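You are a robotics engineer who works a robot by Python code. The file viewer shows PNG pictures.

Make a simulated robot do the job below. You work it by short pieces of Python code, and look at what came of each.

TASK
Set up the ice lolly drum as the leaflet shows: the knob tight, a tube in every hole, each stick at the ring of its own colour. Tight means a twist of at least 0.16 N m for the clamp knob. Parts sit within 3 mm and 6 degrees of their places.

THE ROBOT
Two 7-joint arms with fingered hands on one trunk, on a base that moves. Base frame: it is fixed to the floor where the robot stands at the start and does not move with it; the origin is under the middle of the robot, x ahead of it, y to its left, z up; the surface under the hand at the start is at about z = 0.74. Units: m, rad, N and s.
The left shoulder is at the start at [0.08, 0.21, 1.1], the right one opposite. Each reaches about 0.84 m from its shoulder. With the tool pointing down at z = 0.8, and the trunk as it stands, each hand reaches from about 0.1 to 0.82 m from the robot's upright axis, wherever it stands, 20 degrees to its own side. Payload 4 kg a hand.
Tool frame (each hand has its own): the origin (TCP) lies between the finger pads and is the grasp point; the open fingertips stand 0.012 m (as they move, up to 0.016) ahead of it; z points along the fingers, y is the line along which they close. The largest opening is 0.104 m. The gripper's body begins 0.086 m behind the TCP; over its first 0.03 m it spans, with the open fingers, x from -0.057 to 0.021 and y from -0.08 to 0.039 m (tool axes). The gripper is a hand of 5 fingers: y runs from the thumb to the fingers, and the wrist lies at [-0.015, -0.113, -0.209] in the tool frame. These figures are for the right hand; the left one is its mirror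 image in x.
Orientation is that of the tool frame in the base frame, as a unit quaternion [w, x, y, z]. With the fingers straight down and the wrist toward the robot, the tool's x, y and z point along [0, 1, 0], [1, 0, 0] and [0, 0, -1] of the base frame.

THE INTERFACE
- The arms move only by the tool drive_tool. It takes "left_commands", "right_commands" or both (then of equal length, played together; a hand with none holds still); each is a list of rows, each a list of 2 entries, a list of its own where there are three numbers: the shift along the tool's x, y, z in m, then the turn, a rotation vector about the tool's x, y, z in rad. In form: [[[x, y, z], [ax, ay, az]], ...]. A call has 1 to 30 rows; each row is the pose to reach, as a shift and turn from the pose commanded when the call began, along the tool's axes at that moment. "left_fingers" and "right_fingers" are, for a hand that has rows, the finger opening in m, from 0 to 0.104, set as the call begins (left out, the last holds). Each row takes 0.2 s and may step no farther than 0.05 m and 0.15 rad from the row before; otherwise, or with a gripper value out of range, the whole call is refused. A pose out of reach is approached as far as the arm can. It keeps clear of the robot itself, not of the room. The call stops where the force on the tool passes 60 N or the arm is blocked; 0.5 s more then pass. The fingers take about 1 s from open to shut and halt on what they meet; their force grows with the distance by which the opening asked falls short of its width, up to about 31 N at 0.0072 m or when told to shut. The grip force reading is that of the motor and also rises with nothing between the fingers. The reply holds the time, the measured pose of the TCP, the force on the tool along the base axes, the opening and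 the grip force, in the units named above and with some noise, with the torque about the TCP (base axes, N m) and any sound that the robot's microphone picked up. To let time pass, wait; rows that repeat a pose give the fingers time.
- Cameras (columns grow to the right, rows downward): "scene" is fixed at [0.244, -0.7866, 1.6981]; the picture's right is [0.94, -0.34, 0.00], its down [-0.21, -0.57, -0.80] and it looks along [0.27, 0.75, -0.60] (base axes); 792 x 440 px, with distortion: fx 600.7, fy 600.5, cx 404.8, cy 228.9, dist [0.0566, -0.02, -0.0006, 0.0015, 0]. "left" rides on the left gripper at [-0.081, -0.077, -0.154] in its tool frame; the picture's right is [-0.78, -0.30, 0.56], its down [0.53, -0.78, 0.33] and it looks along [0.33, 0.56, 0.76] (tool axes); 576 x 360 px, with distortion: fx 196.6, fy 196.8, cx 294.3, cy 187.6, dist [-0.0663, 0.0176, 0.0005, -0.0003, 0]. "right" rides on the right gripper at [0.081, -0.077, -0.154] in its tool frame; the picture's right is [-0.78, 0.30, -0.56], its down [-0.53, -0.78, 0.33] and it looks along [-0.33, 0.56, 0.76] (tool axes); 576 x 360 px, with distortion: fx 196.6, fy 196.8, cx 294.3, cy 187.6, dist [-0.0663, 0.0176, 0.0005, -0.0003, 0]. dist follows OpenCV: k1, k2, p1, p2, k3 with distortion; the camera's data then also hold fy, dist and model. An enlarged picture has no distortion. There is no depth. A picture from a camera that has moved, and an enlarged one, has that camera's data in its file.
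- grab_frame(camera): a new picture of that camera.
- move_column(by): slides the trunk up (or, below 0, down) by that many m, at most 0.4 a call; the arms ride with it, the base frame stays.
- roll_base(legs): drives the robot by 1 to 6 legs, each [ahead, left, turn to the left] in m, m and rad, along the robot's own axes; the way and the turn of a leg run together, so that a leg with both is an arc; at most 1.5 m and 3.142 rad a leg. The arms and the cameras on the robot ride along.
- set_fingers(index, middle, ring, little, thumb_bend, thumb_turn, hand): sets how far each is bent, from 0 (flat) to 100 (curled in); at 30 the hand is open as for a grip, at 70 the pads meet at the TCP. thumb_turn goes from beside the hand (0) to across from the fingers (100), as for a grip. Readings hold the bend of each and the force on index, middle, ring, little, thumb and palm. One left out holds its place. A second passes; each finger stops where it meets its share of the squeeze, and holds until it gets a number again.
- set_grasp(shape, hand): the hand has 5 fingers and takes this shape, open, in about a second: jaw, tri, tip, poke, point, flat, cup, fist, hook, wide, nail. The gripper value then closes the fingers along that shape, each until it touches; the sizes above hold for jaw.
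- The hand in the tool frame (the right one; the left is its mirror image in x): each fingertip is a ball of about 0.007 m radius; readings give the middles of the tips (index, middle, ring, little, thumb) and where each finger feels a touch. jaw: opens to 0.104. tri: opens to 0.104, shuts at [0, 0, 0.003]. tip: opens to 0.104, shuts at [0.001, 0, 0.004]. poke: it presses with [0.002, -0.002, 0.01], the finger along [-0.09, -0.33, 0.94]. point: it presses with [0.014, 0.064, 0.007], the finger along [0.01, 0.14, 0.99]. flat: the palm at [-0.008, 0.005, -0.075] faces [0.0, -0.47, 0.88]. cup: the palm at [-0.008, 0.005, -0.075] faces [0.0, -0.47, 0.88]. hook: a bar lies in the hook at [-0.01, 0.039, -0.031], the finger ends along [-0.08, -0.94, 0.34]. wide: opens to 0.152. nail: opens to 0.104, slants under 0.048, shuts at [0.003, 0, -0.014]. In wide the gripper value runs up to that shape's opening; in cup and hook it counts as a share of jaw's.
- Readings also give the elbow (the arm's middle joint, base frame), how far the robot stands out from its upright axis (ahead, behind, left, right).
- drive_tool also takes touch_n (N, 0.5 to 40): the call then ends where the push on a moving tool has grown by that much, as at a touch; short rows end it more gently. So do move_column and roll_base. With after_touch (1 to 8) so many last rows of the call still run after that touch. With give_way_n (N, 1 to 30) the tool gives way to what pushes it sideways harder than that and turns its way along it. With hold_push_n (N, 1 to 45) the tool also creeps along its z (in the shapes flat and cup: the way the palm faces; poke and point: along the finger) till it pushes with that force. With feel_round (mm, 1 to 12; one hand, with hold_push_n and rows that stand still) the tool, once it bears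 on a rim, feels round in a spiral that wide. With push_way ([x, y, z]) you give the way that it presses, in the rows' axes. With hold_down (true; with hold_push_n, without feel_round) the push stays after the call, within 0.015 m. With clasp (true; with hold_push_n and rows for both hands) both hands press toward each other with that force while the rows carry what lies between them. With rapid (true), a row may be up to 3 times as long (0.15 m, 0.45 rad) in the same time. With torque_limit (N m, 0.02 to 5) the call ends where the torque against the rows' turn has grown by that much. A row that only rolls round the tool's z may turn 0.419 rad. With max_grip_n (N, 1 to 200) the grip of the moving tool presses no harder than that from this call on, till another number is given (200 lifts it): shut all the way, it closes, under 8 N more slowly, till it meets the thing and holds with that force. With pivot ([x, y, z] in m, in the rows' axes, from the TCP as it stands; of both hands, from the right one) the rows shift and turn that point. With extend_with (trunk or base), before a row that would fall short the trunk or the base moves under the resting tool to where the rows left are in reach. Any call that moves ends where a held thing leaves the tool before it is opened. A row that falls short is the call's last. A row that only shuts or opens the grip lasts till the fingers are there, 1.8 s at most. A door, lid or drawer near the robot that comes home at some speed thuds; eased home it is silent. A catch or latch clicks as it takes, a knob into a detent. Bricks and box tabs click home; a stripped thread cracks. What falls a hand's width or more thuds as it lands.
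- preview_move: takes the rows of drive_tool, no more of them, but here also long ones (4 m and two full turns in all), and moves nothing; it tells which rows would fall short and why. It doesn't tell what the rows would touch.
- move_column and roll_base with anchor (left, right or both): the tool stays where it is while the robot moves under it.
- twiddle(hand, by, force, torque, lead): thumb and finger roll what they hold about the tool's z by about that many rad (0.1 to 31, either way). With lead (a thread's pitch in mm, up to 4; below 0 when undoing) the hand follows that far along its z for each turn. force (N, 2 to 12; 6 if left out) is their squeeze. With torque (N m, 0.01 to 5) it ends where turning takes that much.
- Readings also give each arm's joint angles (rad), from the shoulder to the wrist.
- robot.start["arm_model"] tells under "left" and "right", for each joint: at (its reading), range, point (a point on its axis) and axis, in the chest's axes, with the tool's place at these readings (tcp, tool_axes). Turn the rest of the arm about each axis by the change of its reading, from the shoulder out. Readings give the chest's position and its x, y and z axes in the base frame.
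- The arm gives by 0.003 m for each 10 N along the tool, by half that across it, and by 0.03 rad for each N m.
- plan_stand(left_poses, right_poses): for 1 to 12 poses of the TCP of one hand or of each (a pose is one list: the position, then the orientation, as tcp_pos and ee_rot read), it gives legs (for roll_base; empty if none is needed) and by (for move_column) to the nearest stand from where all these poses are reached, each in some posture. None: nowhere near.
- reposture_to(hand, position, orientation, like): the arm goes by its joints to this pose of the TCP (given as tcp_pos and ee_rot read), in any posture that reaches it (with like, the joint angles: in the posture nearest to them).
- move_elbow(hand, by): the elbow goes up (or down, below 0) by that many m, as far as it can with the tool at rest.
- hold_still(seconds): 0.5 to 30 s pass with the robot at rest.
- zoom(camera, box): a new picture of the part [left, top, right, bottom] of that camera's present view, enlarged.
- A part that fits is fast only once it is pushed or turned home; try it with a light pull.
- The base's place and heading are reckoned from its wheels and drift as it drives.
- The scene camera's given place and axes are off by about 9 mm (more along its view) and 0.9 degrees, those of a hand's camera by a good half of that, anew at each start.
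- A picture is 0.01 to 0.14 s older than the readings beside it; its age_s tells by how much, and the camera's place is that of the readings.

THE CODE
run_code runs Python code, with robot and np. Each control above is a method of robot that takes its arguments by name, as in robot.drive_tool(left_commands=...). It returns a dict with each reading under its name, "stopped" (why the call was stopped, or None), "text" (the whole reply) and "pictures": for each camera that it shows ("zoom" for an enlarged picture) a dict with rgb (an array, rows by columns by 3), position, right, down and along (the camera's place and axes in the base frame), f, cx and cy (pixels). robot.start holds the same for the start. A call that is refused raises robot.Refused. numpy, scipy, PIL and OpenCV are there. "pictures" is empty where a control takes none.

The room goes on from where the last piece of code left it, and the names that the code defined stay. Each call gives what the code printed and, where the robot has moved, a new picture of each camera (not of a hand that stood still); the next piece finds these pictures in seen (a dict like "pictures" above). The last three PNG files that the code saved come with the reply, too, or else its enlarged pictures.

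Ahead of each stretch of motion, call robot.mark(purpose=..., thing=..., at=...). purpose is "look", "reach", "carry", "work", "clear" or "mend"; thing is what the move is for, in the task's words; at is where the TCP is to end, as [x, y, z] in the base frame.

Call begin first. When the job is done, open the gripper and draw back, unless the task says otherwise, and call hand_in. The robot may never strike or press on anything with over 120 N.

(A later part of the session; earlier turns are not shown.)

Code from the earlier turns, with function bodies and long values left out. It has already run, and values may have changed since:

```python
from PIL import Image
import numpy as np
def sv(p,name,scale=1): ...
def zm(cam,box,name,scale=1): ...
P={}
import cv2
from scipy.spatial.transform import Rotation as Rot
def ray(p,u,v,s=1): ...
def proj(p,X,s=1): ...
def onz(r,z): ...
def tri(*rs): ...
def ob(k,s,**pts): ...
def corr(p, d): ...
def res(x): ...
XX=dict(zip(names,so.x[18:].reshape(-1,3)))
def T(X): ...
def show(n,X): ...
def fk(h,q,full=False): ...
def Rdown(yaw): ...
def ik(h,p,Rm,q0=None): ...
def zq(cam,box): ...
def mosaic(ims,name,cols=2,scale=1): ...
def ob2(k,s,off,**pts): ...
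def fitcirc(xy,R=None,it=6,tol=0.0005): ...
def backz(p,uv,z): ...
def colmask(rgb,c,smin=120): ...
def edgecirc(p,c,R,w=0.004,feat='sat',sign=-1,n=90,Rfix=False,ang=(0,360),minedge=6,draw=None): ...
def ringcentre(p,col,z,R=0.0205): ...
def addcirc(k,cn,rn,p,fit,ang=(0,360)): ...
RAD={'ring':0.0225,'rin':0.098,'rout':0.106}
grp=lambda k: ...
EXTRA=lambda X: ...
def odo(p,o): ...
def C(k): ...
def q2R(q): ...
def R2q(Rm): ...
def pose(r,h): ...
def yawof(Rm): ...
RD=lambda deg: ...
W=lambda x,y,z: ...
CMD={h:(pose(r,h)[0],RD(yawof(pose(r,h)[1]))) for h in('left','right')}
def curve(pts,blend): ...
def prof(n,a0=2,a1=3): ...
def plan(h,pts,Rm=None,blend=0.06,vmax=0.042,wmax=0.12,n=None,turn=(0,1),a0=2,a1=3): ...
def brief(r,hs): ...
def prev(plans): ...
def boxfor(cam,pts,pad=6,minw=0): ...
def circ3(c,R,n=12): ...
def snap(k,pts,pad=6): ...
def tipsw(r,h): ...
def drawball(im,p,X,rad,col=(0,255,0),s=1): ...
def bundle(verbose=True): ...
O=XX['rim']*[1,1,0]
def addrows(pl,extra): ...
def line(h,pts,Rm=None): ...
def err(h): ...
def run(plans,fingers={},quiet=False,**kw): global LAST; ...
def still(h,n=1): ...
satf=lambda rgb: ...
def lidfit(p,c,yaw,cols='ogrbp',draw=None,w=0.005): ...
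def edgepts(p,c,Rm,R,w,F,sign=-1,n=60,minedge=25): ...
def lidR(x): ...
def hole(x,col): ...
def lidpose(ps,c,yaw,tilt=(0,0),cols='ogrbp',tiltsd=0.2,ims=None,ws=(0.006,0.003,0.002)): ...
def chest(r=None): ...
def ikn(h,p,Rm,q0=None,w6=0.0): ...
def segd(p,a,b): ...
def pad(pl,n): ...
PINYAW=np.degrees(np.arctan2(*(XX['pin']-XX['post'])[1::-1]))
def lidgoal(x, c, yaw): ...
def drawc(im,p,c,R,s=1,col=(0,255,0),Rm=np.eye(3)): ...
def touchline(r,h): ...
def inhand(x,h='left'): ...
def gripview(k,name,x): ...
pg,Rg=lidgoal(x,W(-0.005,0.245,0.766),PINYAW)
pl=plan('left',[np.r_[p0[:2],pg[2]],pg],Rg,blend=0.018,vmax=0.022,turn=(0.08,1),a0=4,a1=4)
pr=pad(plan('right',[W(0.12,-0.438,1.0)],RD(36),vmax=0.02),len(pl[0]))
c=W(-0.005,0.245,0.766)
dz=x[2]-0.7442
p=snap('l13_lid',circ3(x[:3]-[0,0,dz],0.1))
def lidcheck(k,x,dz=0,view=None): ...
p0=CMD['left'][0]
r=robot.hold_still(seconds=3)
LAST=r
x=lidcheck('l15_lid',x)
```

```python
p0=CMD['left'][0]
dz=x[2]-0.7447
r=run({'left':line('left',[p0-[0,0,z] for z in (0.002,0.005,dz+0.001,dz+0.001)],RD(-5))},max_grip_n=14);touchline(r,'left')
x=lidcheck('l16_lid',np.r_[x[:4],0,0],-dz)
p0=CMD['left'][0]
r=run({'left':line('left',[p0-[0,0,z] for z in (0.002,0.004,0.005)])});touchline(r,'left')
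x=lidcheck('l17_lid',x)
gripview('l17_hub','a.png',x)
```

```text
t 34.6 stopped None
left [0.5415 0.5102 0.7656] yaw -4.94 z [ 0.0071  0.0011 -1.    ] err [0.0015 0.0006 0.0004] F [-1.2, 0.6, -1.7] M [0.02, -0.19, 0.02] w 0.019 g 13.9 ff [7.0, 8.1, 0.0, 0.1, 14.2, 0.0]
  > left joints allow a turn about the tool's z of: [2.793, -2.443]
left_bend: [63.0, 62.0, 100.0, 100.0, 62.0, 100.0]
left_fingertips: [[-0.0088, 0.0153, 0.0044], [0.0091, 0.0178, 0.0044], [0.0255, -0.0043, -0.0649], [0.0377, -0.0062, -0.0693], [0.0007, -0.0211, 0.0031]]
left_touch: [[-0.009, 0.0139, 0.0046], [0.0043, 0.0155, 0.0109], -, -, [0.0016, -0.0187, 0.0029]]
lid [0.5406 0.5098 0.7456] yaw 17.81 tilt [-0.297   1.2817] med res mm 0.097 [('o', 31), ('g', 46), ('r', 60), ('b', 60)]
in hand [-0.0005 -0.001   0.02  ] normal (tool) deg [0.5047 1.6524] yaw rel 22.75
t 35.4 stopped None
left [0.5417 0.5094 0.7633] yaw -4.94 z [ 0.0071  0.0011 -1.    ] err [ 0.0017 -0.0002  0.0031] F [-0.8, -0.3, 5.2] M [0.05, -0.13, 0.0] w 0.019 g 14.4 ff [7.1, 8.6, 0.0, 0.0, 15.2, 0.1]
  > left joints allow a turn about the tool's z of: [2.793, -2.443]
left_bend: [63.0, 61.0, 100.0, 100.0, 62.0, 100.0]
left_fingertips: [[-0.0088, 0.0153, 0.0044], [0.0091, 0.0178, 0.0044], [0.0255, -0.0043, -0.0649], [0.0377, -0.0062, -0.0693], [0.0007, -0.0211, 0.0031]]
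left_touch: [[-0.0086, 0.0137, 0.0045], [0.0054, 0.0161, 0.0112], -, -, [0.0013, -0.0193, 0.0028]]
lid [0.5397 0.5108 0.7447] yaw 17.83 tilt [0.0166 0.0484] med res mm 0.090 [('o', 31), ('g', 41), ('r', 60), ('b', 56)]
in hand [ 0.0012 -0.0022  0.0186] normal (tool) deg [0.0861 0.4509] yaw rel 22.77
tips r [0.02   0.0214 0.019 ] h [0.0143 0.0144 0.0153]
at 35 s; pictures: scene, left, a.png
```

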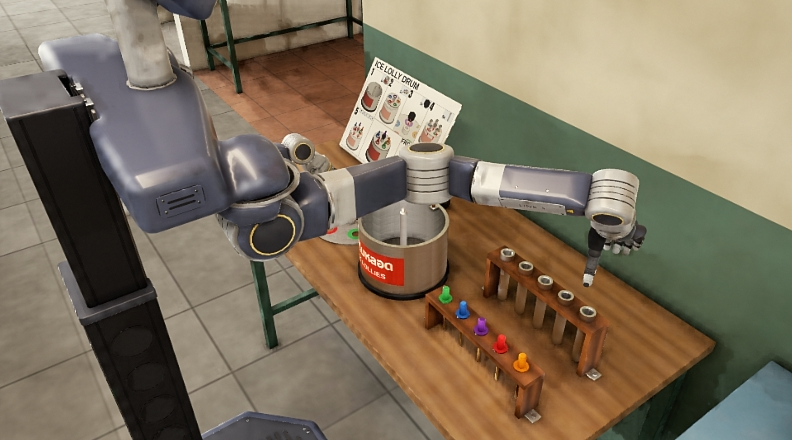

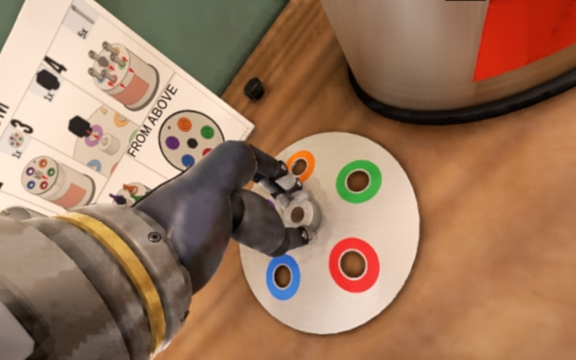

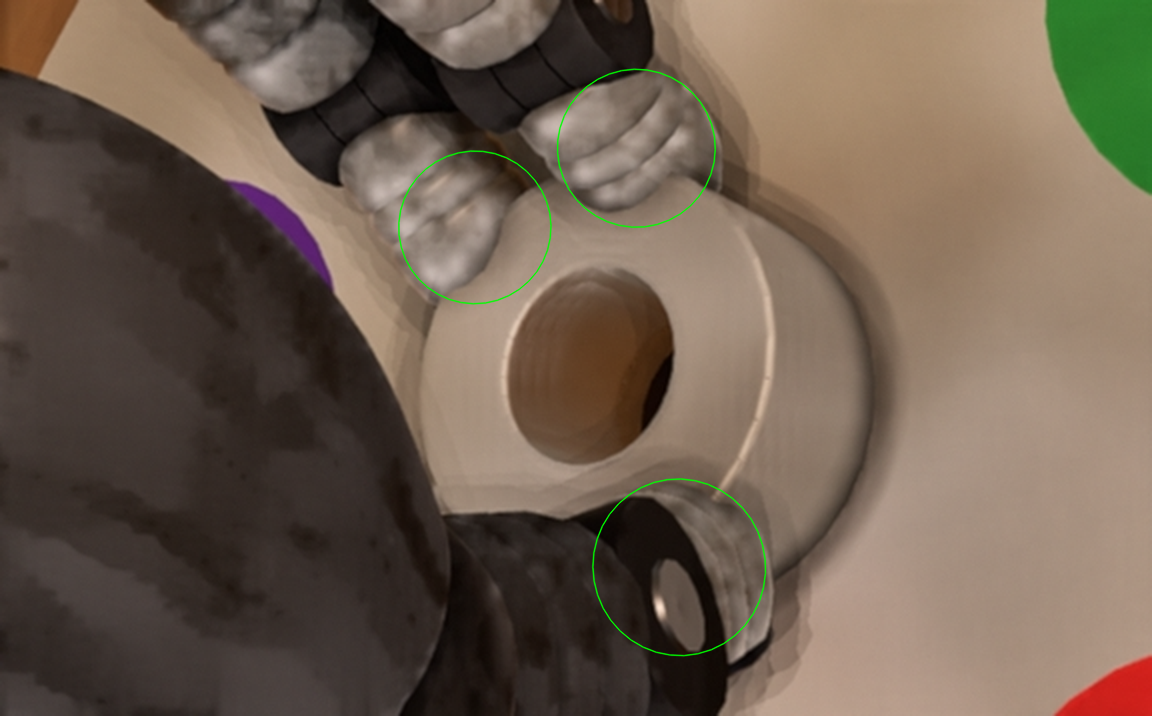

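```python
p0=CMD['left'][0]
r=run({'left':line('left',[p0-[0,0,z] for z in (0.002,0.004,0.005)])});touchline(r,'left')
x=lidcheck('l18_lid',x)
gripview('l18_hub','a.png',x)
```

```text
t 36.2 stopped None
left [0.5403 0.5098 0.7623] yaw -4.95 z [ 0.0101  0.0038 -0.9999] err [0.0003 0.0002 0.0071] F [-0.5, 0.8, 11.6] M [0.02, -0.06, 0.04] w 0.0194 g 14.0 ff [7.5, 8.7, 0.1, 0.0, 16.2, 0.0]
  > left joints allow a turn about the tool's z of: [2.793, -3.491]
left_bend: [63.0, 61.0, 100.0, 100.0, 62.0, 100.0]
left_fingertips: [[-0.0088, 0.0153, 0.0044], [0.0091, 0.0178, 0.0044], [0.0255, -0.0043, -0.0649], [0.0377, -0.0062, -0.0693], [0.0007, -0.0211, 0.0031]]
left_touch: [[-0.0093, 0.0137, 0.0049], [0.0052, 0.0163, 0.0114], -, -, [0.0013, -0.0183, 0.0026]]
lid [0.5412 0.511  0.7443] yaw 17.87 tilt [-0.0655  0.1758] med res mm 0.090 [('o', 30), ('g', 43), ('r', 60), ('b', 54)]
in hand [0.0012 0.0006 0.018 ] normal (tool) deg [0.3477 0.7256] yaw rel 22.81
tips r [0.0177 0.0187 0.0219] h [0.0138 0.0139 0.0147]
at 36 s; pictures: scene, a.png
```

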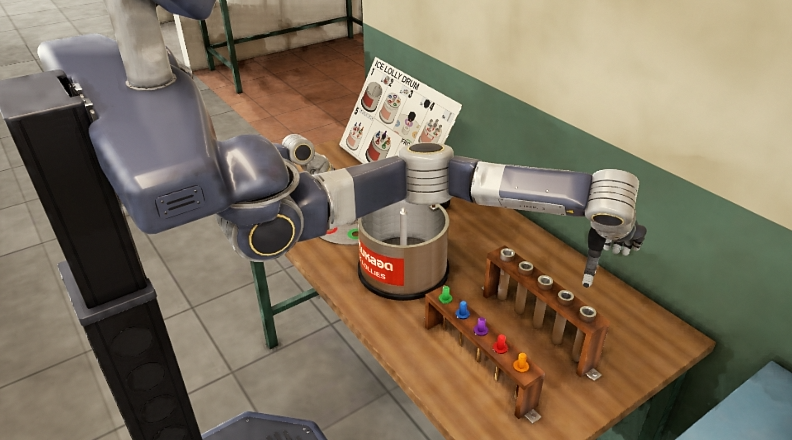

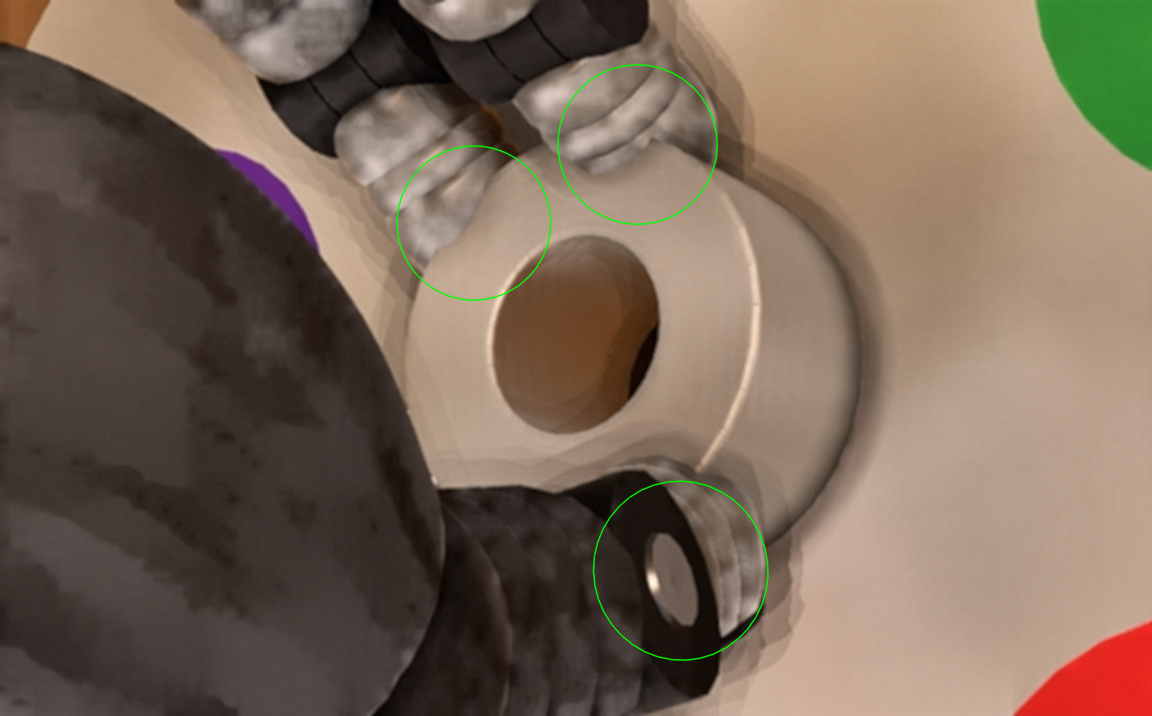

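```python
p0=CMD['left'][0]
r=run({'left':line('left',[p0+[0,0,0.0005]]*2)},max_grip_n=3);touchline(r,'left')
x=lidcheck('l19_lid',x)
gripview('l19_hub','a.png',x)
```

```text
t 37.0 stopped None
left [0.5408 0.5086 0.7583] yaw -4.94 z [ 0.0029  0.0027 -1.    ] err [ 0.0008 -0.001   0.0026] F [0.3, 0.1, 5.6] M [0.03, -0.04, -0.01] w 0.0215 g 3.7 ff [3.3, 4.2, 0.0, 0.0, 7.0, 0.1]
  > left joints allow a turn about the tool's z of: [2.793, -3.491]
left_bend: [63.0, 61.0, 100.0, 100.0, 61.0, 100.0]
left_fingertips: [[-0.0088, 0.0155, 0.0048], [0.0091, 0.0178, 0.0044], [0.0255, -0.0043, -0.0649], [0.0377, -0.0062, -0.0693], [0.0007, -0.0211, 0.0031]]
left_touch: [[-0.0076, 0.0143, 0.0033], [0.0047, 0.0162, 0.0094], -, -, [0.0004, -0.0199, 0.003]]
lid [0.5408 0.5101 0.7433] yaw 17.86 tilt [-0.0434  0.1763] med res mm 0.094 [('o', 29), ('g', 40), ('r', 60), ('b', 54)]
in hand [ 0.0014 -0.0002  0.015 ] normal (tool) deg [0.2273 0.3268] yaw rel 22.80
tips r [0.0187 0.0195 0.021 ] h [0.0102 0.0107 0.0117]
at 37 s; pictures: scene, a.png
```

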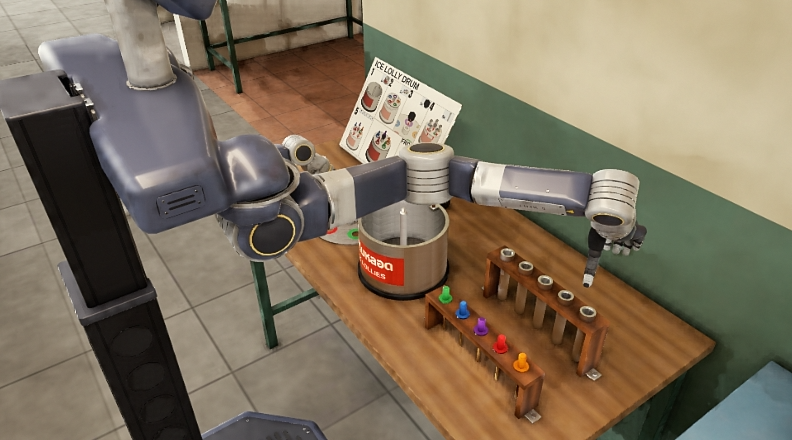

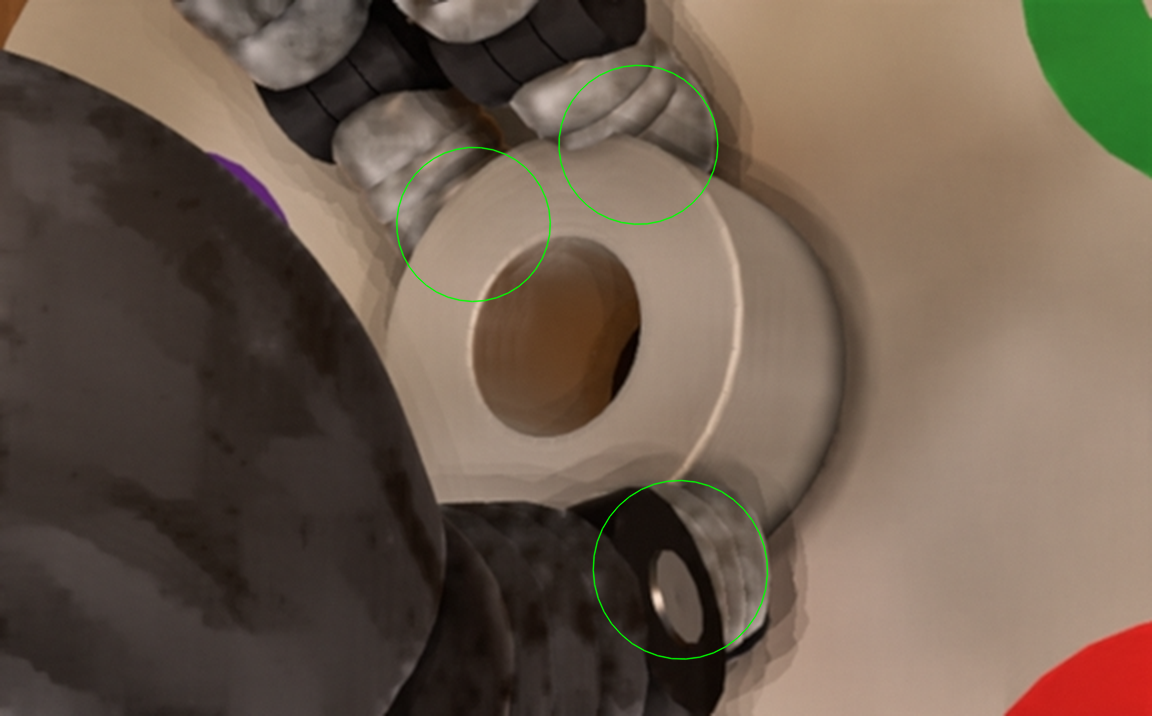

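```python
p0=CMD['left'][0]
r=run({'left':line('left',[p0-[0,0,0.002],p0-[0,0,0.0035]])});touchline(r,'left')
x=lidcheck('l20_lid',x)
p0=CMD['left'][0]
r=run({'left':line('left',[p0+[0,0,0.0015],p0+[0,0,0.003],p0+[0,0,0.003]])},max_grip_n=12);touchline(r,'left')
x=lidcheck('l21_lid',x)
p0=CMD['left'][0]
r=run({'left':line('left',[p0+[0,0,z] for z in (0.002,0.005,0.009,0.014,0.018,0.02)])});touchline(r,'left')
x=lidcheck('l22_lid',x,0.018)
gripview('l22_hub','a.png',x)
```

```text
t 37.9 stopped None
left [0.5403 0.5087 0.7558] yaw -5.03 z [ 0.0073  0.0039 -1.    ] err [ 0.0003 -0.0009  0.0036] F [-0.8, 0.5, 8.9] M [-0.06, -0.02, 0.01] w 0.0199 g 3.0 ff [8.2, 2.7, 0.0, 0.0, 7.3, 0.0]
  > left joints allow a turn about the tool's z of: [2.793, -3.491]
left_bend: [63.0, 62.0, 99.0, 100.0, 60.0, 100.0]
left_fingertips: [[-0.0089, 0.0145, 0.0046], [0.0091, 0.0178, 0.0044], [0.025, -0.0058, -0.0618], [0.0356, -0.0066, -0.0669], [0.001, -0.0216, 0.0023]]
left_touch: [[-0.0088, 0.0148, 0.0089], [0.0053, 0.0151, 0.0097], -, -, [-0.0004, -0.0219, 0.0046]]
lid [0.5405 0.5083 0.7437] yaw 17.79 tilt [-0.1327  0.0764] med res mm 0.086 [('o', 30), ('g', 40), ('r', 60), ('b', 54)]
in hand [-0.0004  0.0001  0.0121] normal (tool) deg [0.3996 0.4588] yaw rel 22.82
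t 38.8 stopped None
left [0.5402 0.509  0.7555] yaw -5.11 z [ 0.0015  0.0013 -1.    ] err [ 0.0002 -0.0006  0.0003] F [-0.1, 0.0, 2.6] M [0.01, -0.06, 0.01] w 0.021 g 12.0 ff [5.6, 6.7, 0.0, 0.0, 13.3, 0.0]
  > left joints allow a turn about the tool's z of: [2.793, -3.491]
left_bend: [64.0, 62.0, 100.0, 100.0, 61.0, 100.0]
left_fingertips: [[-0.0099, 0.015, 0.0047], [0.0091, 0.0178, 0.0044], [0.0251, -0.0052, -0.0649], [0.0357, -0.0063, -0.0693], [0.001, -0.0207, 0.0031]]
left_touch: [[-0.0089, 0.0125, 0.0038], [0.0049, 0.0164, 0.011], -, -, [0.0005, -0.0196, 0.0033]]
lid [0.5408 0.5101 0.7449] yaw 17.89 tilt [-0.111   0.1668] med res mm 0.081 [('o', 28), ('g', 39), ('r', 60), ('b', 54)]
in hand [0.0011 0.0005 0.0106] normal (tool) deg [0.21   0.2336] yaw rel 23.00
t 40.4 stopped None
left [0.5409 0.5097 0.7731] yaw -5.11 z [ 0.0001  0.0028 -1.    ] err [ 0.0009  0.0001 -0.0021] F [0.6, -0.7, -4.0] M [-0.02, -0.03, 0.01] w 0.0202 g 12.6 ff [5.9, 6.7, 0.0, 0.0, 12.2, 0.0]
  > left joints allow a turn about the tool's z of: [2.793, -2.269]
left_bend: [63.0, 61.0, 100.0, 100.0, 62.0, 100.0]
left_fingertips: [[-0.0099, 0.015, 0.0047], [0.0091, 0.0178, 0.0044], [0.0261, -0.0044, -0.065], [0.0358, -0.0054, -0.0706], [0.001, -0.0207, 0.0031]]
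left_touch: [[-0.0088, 0.0136, 0.0041], [0.0047, 0.0165, 0.0114], -, -, [0.0014, -0.0197, 0.0028]]
lid [0.541  0.509  0.7597] yaw 17.33 tilt [-2.6443  1.9071] med res mm 0.099 [('o', 28), ('g', 47), ('r', 60), ('b', 52)]
in hand [-0.0008  0.0002  0.0134] normal (tool) deg [2.9636 1.6561] yaw rel 22.44
tips r [0.0174 0.0197 0.0212] h [0.0086 0.01   0.0097]
at 40 s; pictures: scene, left, a.png
```

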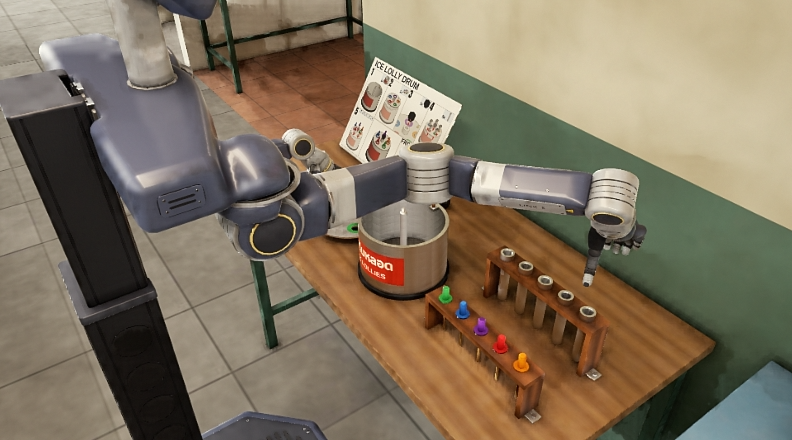

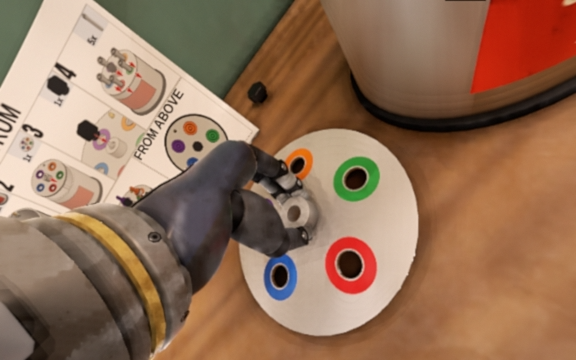

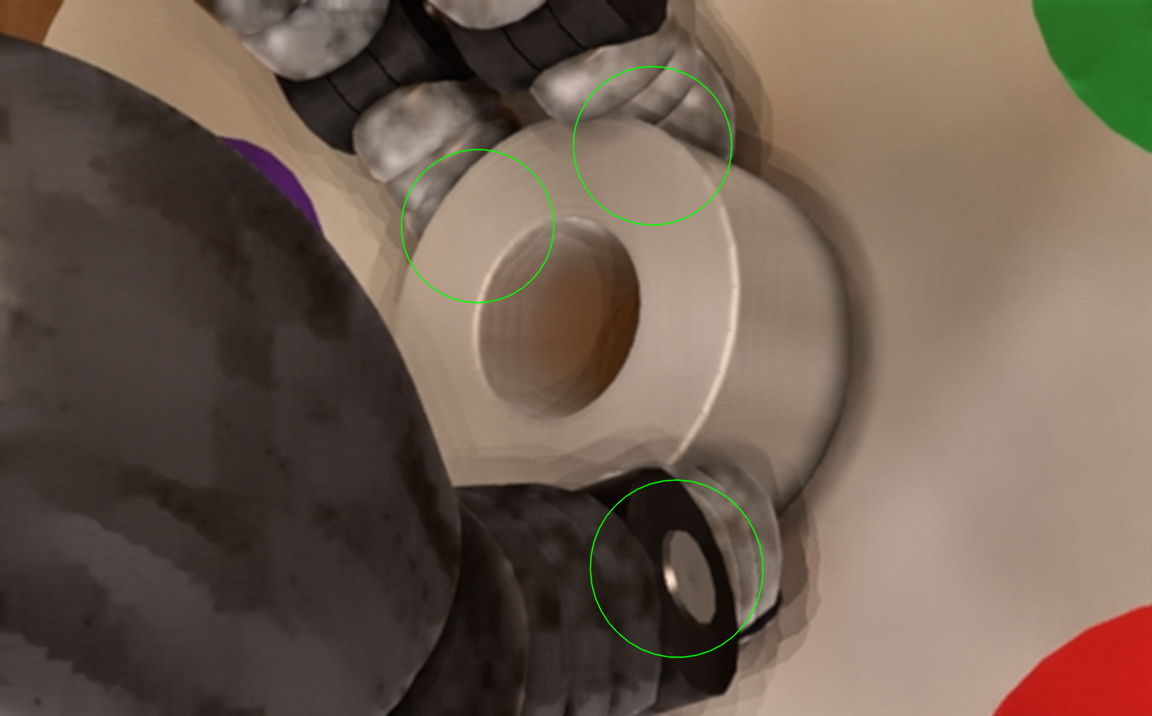

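```python
robot.mark(purpose='carry',thing='lid',at=[float(O[0]),float(O[1]),0.95])
p0=CMD['left'][0]
r=run({'left':plan('left',[p0+[0,0,0.075]],vmax=0.012,a0=2,a1=2)});touchline(r,'left')
x=lidcheck('l23_lid',x,0.075)
gripview('l23_hub','a.png',x)
```

```text
t 42.5 stopped None
left [0.5422 0.5083 0.8481] yaw -5.11 z [ 0.0001  0.0028 -1.    ] err [ 0.0022 -0.0013 -0.0021] F [-0.1, -0.9, -3.1] M [-0.01, 0.0, 0.01] w 0.0196 g 12.1 ff [6.1, 7.0, 0.0, 0.0, 12.6, 0.0]
  > left joints allow a turn about the tool's z of: [2.967, -1.745]
left_bend: [63.0, 61.0, 100.0, 100.0, 62.0, 100.0]
left_fingertips: [[-0.0099, 0.015, 0.0047], [0.0091, 0.0178, 0.0044], [0.0263, -0.0038, -0.0666], [0.0358, -0.0054, -0.0706], [0.0004, -0.0201, 0.0035]]
left_touch: [[-0.0094, 0.0141, 0.0034], [0.0053, 0.0156, 0.0109], -, -, [0.0006, -0.0194, 0.003]]
lid [0.5399 0.5105 0.8353] yaw 17.56 tilt [-3.3537  2.1664] med res mm 0.118 [('o', 26), ('g', 49), ('r', 60), ('b', 54)]
in hand [ 0.0019 -0.0025  0.0128] normal (tool) deg [3.6918 1.8507] yaw rel 22.67
tips r [0.0212 0.021  0.018 ] h [0.0079 0.0095 0.0086]
at 43 s; pictures: scene, left, a.png
```

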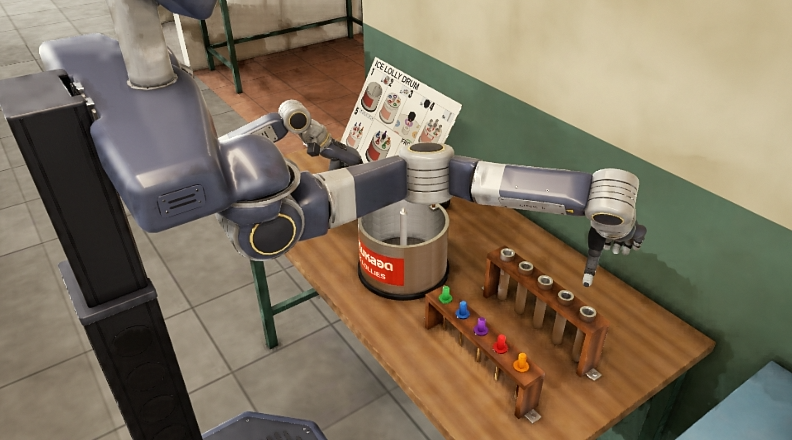

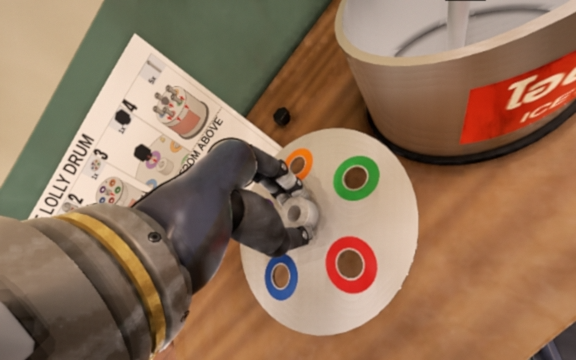

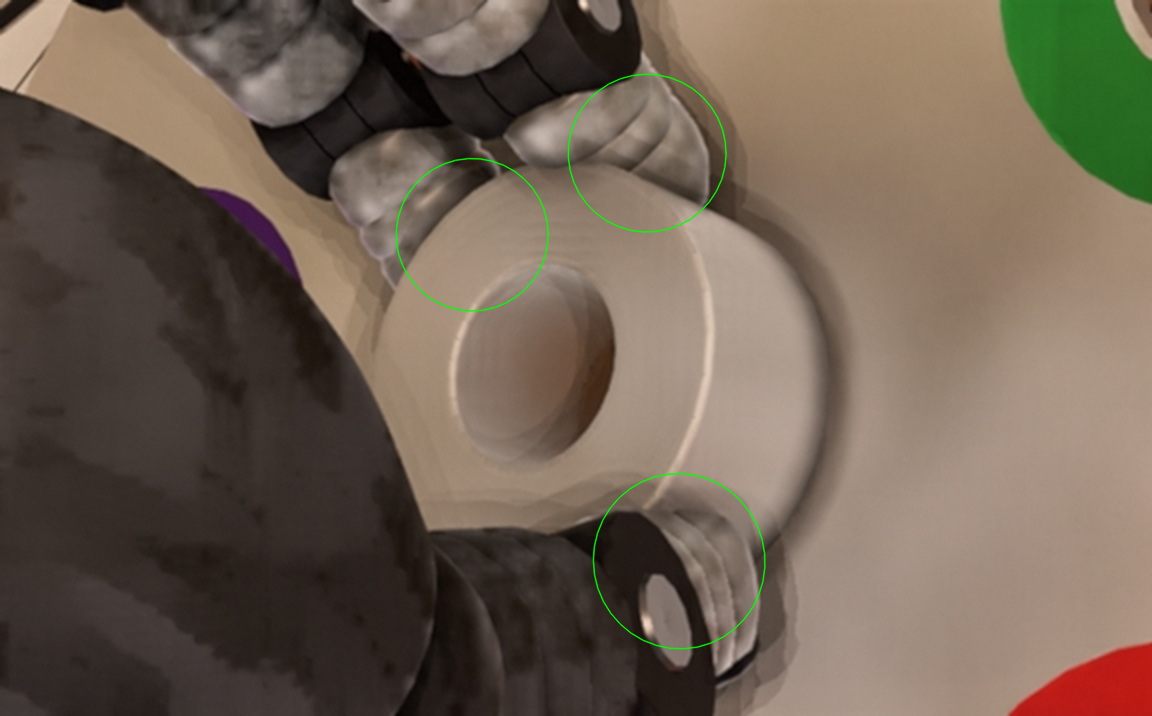

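```python
for i in range(4):
    x=lidcheck('l24_lid',x);print('   cam',P['l24_lid']['position'],P['l24_lid']['along'],P['l24_lid']['age_s'])
ims=[]
for i in range(2):
    p=zq('left',[255,175,351,255]);ims.append(p['rgb'])
mosaic(ims,'a.png',2,1.2)
```

```text
lid [0.5399 0.5105 0.8353] yaw 17.56 tilt [-3.3541  2.1308] med res mm 0.113 [('o', 28), ('g', 44), ('r', 60), ('b', 53)]
in hand [ 0.0019 -0.0025  0.0128] normal (tool) deg [3.6891 1.8151] yaw rel 22.66
   cam [0.4566 0.4356 1.0025] [ 0.583   0.2843 -0.7612] 0.056
lid [0.5399 0.5104 0.8353] yaw 17.55 tilt [-3.3359  2.1481] med res mm 0.117 [('o', 28), ('g', 46), ('r', 60), ('b', 53)]
in hand [ 0.0019 -0.0025  0.0128] normal (tool) deg [3.6725 1.834 ] yaw rel 22.66
   cam [0.4566 0.4356 1.0025] [ 0.583   0.2843 -0.7612] 0.056
lid [0.5399 0.5104 0.8353] yaw 17.56 tilt [-3.3601  2.1665] med res mm 0.118 [('o', 28), ('g', 46), ('r', 60), ('b', 54)]
in hand [ 0.0019 -0.0025  0.0128] normal (tool) deg [3.6981 1.8502] yaw rel 22.67
   cam [0.4566 0.4356 1.0025] [ 0.583   0.2843 -0.7612] 0.056
lid [0.5399 0.5105 0.8353] yaw 17.55 tilt [-3.3655  2.1335] med res mm 0.118 [('o', 28), ('g', 46), ('r', 60), ('b', 53)]
in hand [ 0.0019 -0.0025  0.0128] normal (tool) deg [3.7006 1.8168] yaw rel 22.66
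   cam [0.4566 0.4356 1.0025] [ 0.583   0.2843 -0.7612] 0.056
at 43 s; pictures: a.png
```

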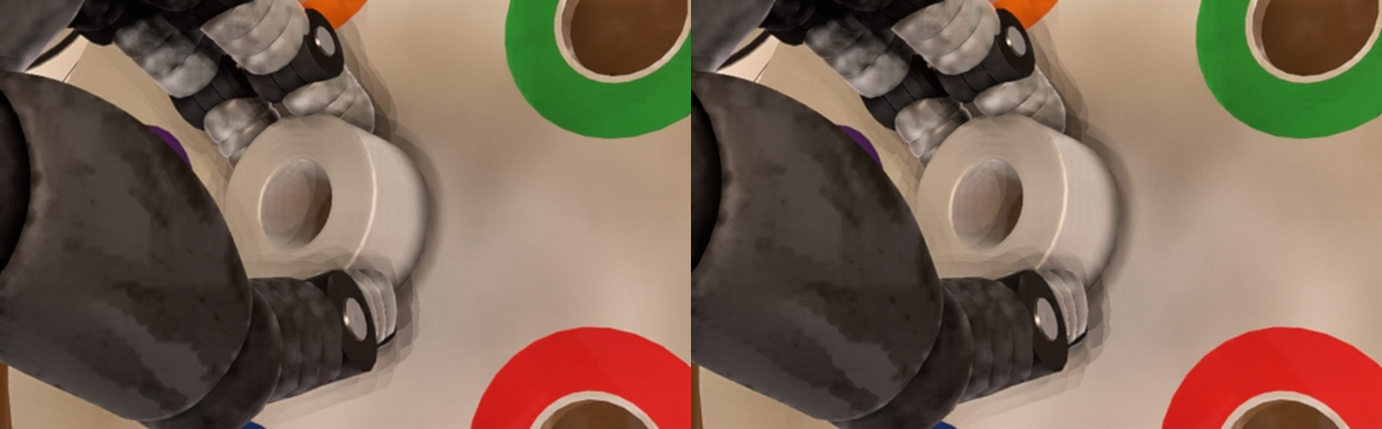

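```python
g=robot.grab_frame(camera='left');print(g.keys(),g['text'])
def camR(p):
    Rm=np.stack([p['right'],p['down'],p['along']],1);U,_,Vt=np.linalg.svd(Rm);return U@Vt
MOUNT={}
for h in('left','right'):
    ps,Rs=[],[]
    for rr,pic in [(robot.start,robot.start['pictures'][h])]:
        p_,R_=pose(rr,h);print(h,R_.T@(pic['position']-p_),(R_.T@camR(pic)).T.ravel())
p_,R_=pose(LAST,'left');pic=g['pictures']['left'];print(R_.T@(pic['position']-p_),(R_.T@camR(pic)).T.ravel())
p_,R_=pose(LAST,'right');pic=robot.grab_frame(camera='right')['pictures']['right'];print(R_.T@(pic['position']-p_),(R_.T@camR(pic)).T.ravel())
# nominal mount, from the start picture
for h in('left','right'):
    p_,R_=pose(robot.start,h);pic=robot.start['pictures'][h];MOUNT[h]=(R_.T@(pic['position']-p_),R_.T@camR(pic))
def toolfromcam(pic,h):
    Rm=camR(pic)@MOUNT[h][1].T;return pic['position']-Rm@MOUNT[h][0],Rm
for k,c,yw in [('l4',(0.4692,0.718,0.7452),62.3),('l5',(0.47,0.718,0.7674),62),('l6',(0.47,0.718,0.768),62),('l10',(0.4393,0.7275,0.744),56.8),('l11',(0.4408,0.7286,0.7485),57),('l12',(0.5398,0.5086,0.7657),18.5),('l13',(0.541,0.5085,0.745),17),('l14',(0.541,0.5085,0.753),19),('l15',(0.541,0.5095,0.752),18),('l17',(0.54,0.51,0.7447),17.8),('l18',(0.54,0.51,0.7447),17.8),('l20',(0.54,0.51,0.7447),17.8),('l21',(0.54,0.51,0.7447),17.8),('l22',(0.541,0.509,0.76),17.3),('l23',(0.54,0.51,0.8353),17.5)]:
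    xx=lidpose([C(k+'_lid')],np.array(c),yw);p_,R_=toolfromcam(P[k+'_lid'],'left');print('   ',k,'tcp',p_,'in hand',R_.T@(xx[:3]-p_),np.degrees((R_.T@lidR(xx)[:,2])[:2]))
```

```text
dict_keys(['stopped', 'text', 'taken', 'pictures']) taken
left [-0.0811 -0.0768 -0.1536] [-0.7755 -0.2966  0.5574  0.5357 -0.7763  0.3322  0.3342  0.5562  0.7609]
right [ 0.0808 -0.0764 -0.154 ] [-0.7769  0.2967 -0.5553 -0.5339 -0.7779  0.3314 -0.3336  0.5539  0.7628]
[-0.0796 -0.0788 -0.1546] [-0.7769 -0.2964  0.5555  0.5344 -0.7769  0.3329  0.3329  0.5555  0.762 ]
[ 0.0818 -0.0782 -0.152 ] [-0.777   0.2935 -0.5569 -0.5326 -0.7782  0.3329 -0.3357  0.5553  0.7609]
lid [0.4692 0.718  0.7452] yaw 62.27 tilt [-0.0455  0.0719] med res mm 0.080 [('o', 25), ('g', 48), ('r', 60), ('b', 50)]
    l4 tcp [0.4686 0.7164 0.7588] in hand [0.0009 0.0015 0.0135] [-0.041  -0.1434]
lid [0.4699 0.7182 0.7674] yaw 61.91 tilt [-2.9639 -0.1873] med res mm 0.105 [('o', 24), ('g', 43), ('r', 60), ('b', 50)]
    l5 tcp [0.4698 0.716  0.7819] in hand [0.0017 0.0015 0.0144] [2.2762 1.4373]
lid [0.4702 0.7184 0.7683] yaw 62.24 tilt [-2.9078 -0.2562] med res mm 0.086 [('o', 24), ('g', 44), ('r', 60), ('b', 49)]
    l6 tcp [0.4701 0.7163 0.7827] in hand [0.0016 0.0015 0.0144] [2.3125 1.3873]
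lid [0.4393 0.7275 0.7438] yaw 56.84 tilt [-0.0673 -0.038 ] med res mm 0.084 [('o', 27), ('g', 51), ('r', 60), ('b', 49)]
    l10 tcp [0.4397 0.7285 0.7559] in hand [-0.0006 -0.001   0.0121] [0.1238 0.2073]
lid [0.4408 0.7286 0.7485] yaw 57.01 tilt [-2.1971 -0.2331] med res mm 0.108 [('o', 27), ('g', 45), ('r', 60), ('b', 50)]
    l11 tcp [0.4408 0.7296 0.763 ] in hand [-0.0008 -0.0006  0.0145] [1.932 1.194]
lid [0.5398 0.5086 0.7657] yaw 18.55 tilt [-2.2689  1.1238] med res mm 0.099 [('o', 30), ('g', 51), ('r', 60), ('b', 56)]
    l12 tcp [0.5405 0.5092 0.781 ] in hand [-0.0012 -0.0009  0.0152] [4.3181 1.9205]
lid [0.5409 0.5085 0.7451] yaw 16.91 tilt [-0.0748  0.048 ] med res mm 0.094 [('o', 33), ('g', 41), ('r', 60), ('b', 54)]
    l13 tcp [0.5413 0.5083 0.7606] in hand [-0.0004 -0.0008  0.0154] [2.0609 1.2945]
lid [0.5406 0.5086 0.7531] yaw 19.13 tilt [-5.2714  1.3751] med res mm 0.088 [('o', 23), ('g', 40), ('r', 60), ('b', 60)]
    l14 tcp [0.5413 0.5091 0.7712] in hand [-0.0012 -0.001   0.018 ] [7.2452 1.8913]
lid [0.5404 0.5097 0.752 ] yaw 18.12 tilt [-2.813   3.3476] med res mm 0.109 [('o', 27), ('g', 43), ('r', 60), ('b', 59)]
    l15 tcp [0.5413 0.5092 0.7711] in hand [-0.0002 -0.0013  0.019 ] [4.9767 4.0648]
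lid [0.5397 0.5108 0.7447] yaw 17.83 tilt [0.0068 0.0467] med res mm 0.090 [('o', 31), ('g', 41), ('r', 60), ('b', 56)]
    l17 tcp [0.5401 0.5098 0.7632] in hand [ 0.0009 -0.0006  0.0185] [0.2803 0.3882]
lid [0.5412 0.511  0.7443] yaw 17.87 tilt [-0.0662  0.173 ] med res mm 0.089 [('o', 30), ('g', 43), ('r', 60), ('b', 54)]
    l18 tcp [0.5416 0.5098 0.7616] in hand [ 0.0011 -0.0006  0.0173] [0.3753 0.6134]
lid [0.5405 0.5084 0.7437] yaw 17.79 tilt [-0.1344  0.0706] med res mm 0.084 [('o', 30), ('g', 41), ('r', 60), ('b', 54)]
    l20 tcp [0.5415 0.5069 0.7563] in hand [ 0.0014 -0.0012  0.0126] [0.221  0.4159]
lid [0.5408 0.5101 0.7449] yaw 17.89 tilt [-0.1017  0.1556] med res mm 0.079 [('o', 28), ('g', 38), ('r', 60), ('b', 54)]
    l21 tcp [0.5417 0.509  0.7573] in hand [ 0.001  -0.0011  0.0123] [0.1639 0.2732]
lid [0.541  0.509  0.7597] yaw 17.33 tilt [-2.6488  1.9116] med res mm 0.099 [('o', 28), ('g', 48), ('r', 60), ('b', 52)]
    l22 tcp [0.5414 0.508  0.7732] in hand [ 0.0009 -0.0005  0.0134] [2.8622 1.6224]
lid [0.5399 0.5105 0.8353] yaw 17.56 tilt [-3.3563  2.1664] med res mm 0.118 [('o', 26), ('g', 49), ('r', 60), ('b', 54)]
    l23 tcp [0.5402 0.5097 0.8489] in hand [ 0.0007 -0.0003  0.0137] [3.5672 1.8133]
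at 43 s; pictures: none, as the robot has not moved
```

```python
def inhand(x,k):
    p_,R_=toolfromcam(P[k],'left');return R_.T@(x[:3]-p_),R_.T@lidR(x)
def lidcheck(k,x,dz=0):
    c=x[:3]+[0,0,dz] if np.isscalar(dz) else x[:3]+dz
    p=snap(k,circ3(c,0.1));x=lidpose([p],c,np.degrees(x[3]),np.degrees(x[4:]));a,b=inhand(x,k)
    print('in hand',a,'normal (tool) deg',np.degrees(b[:2,2]),'yaw rel %.2f'%np.degrees(np.arctan2(b[0,0],b[1,0])));return x
pg,Rg=lidgoal(x,np.r_[O[:2],0.936],PINYAW);print(pg,yawof(Rg),Rg[:,2])
p0=CMD['left'][0]
pl=plan('left',[np.r_[p0[:2],0.962],np.r_[pg[:2],0.962],pg],Rg,blend=[0.055,0.012],vmax=0.0135,turn=(0.0,0.4),a0=2,a1=3)
print(len(pl[0]));prev({'left':pl})
r=run({'left':pl});touchline(r,'left')
x=lidcheck('l25_lid',np.r_[O[:2],0.936,np.radians(PINYAW),0,0])
```

```text
[0.6119 0.2728 0.9508] -6.6229798989988815 [ 0.0388  0.0577 -0.9976]
29
every row is in reach
left fingertips at the last pose, as now bent (base frame): [[0.627, 0.261, 0.944], [0.632, 0.279, 0.946], [0.609, 0.295, 1.016], [0.608, 0.305, 1.021], [0.593, 0.276, 0.945]]
t 49.4 stopped None
left [0.6123 0.2712 0.9492] yaw -6.62 z [ 0.0333  0.0618 -0.9975] err [ 0.0004 -0.0016 -0.0016] F [1.0, -0.4, -3.8] M [-0.01, 0.01, 0.02] w 0.0196 g 12.3 ff [5.8, 8.0, 0.0, 0.0, 12.4, 0.0]
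  > left joints allow a turn about the tool's z of: [3.491, -0.873]
left_bend: [63.0, 61.0, 100.0, 100.0, 60.0, 100.0]
left_fingertips: [[-0.0094, 0.0163, 0.0056], [0.0079, 0.0176, 0.0042], [0.0263, -0.0038, -0.0666], [0.0358, -0.0054, -0.0706], [-0.0001, -0.0208, 0.0034]]
left_touch: [[-0.0081, 0.0141, 0.0056], [0.0053, 0.0159, 0.0111], -, -, [0.0004, -0.0185, 0.0028]]
lid [0.6117 0.273  0.936 ] yaw 17.57 tilt [-2.6248  1.9176] med res mm 0.123 [('g', 45), ('r', 60), ('b', 56)]
in hand [-0.0001 -0.0005  0.0145] normal (tool) deg [6.5643 3.2711] yaw rel 23.65
at 49 s; pictures: scene, left, 186_zoom.png
```

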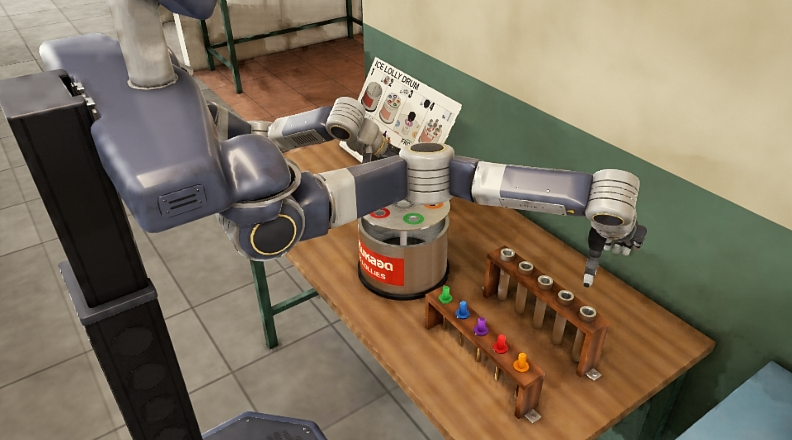

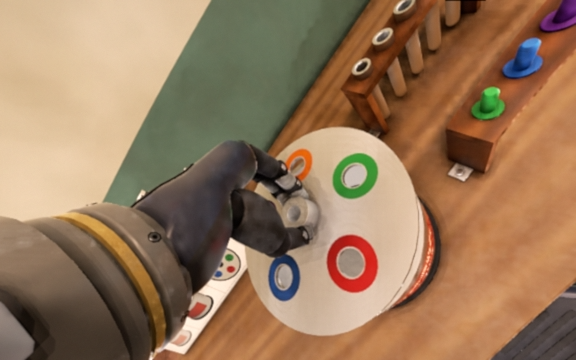

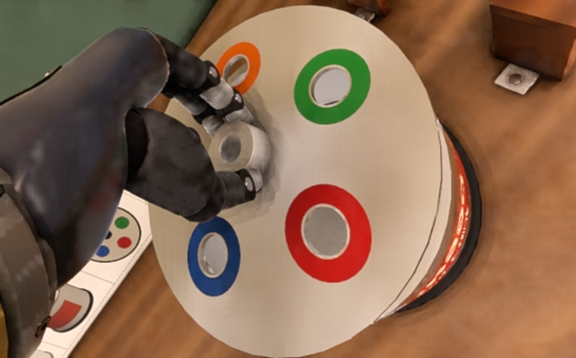

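```python
ims=[]
ps=snap('s25_lid',np.r_[circ3(x[:3],0.108),circ3(XX['rim']-[0,0,0.02],0.108)],3)
xs=lidpose([ps],x[:3],17.5,np.degrees(x[4:]),cols='grb',ims=ims,ws=(0.004,0.003,0.002))
im=ims[0];drawc(im,ps,XX['rim'],RAD['rout']);drawc(im,ps,xs[:3],0.1048,Rm=lidR(xs),col=(255,255,0))
f=edgecirc(ps,XX['rim'],RAD['rin'],w=0.003,feat='val',sign=1,ang=(160,350));print('rim in scene',f,f[0]-XX['rim'])
mosaic([im],'a.png',1,1.6)
def mark(im,p,X,s=1,col=(0,255,255)):
    u,v=proj(p,X,s);cv2.drawMarker(im,(int(round(u)),int(round(v))),col,cv2.MARKER_CROSS,9,1)
ims=[]
for k,ns in (('a',['t1','t2','t3']),('b',['sg','sb']),('c',['scr1','rk1'])):
    p=snap('l25_'+k,[XX[n] for n in ns],14);im=np.array(Image.fromarray(p['rgb']).resize((720,447),Image.LANCZOS))
    for n in ns:mark(im,p,XX[n],1.25);print(n,proj(p,XX[n],1.25))
    ims.append(im)
p=snap('l25_d',[XX['rim']+[-0.09,-0.055,0],XX['rim']+[-0.105,0,0],XX['rim']+[-0.055,-0.09,0]],10);im=np.array(Image.fromarray(p['rgb']).resize((720,447),Image.LANCZOS));drawc(im,p,XX['rim'],RAD['rout'],1.25);ims.append(im)
mosaic(ims,'b.png',2)
```

```text
lid [0.6129 0.272  0.9367] yaw 16.95 tilt [-2.0306  0.8975] med res mm 0.125 [('g', 54), ('r', 40)]
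rim in scene (array([0.6123, 0.2743, 0.8909]), np.float64(0.0966066137910131), np.float64(0.8222222222222222)) [-0.     -0.0002  0.    ]
t1 [248.6032 337.5367]
t2 [353.4128 187.3684]
t3 [461.616   30.8415]
sg [254.078  360.5873]
sb [484.4241  81.2052]
scr1 [226.7383 329.1821]
rk1 [489.8195 123.1642]
at 49 s; pictures: a.png, b.png
```

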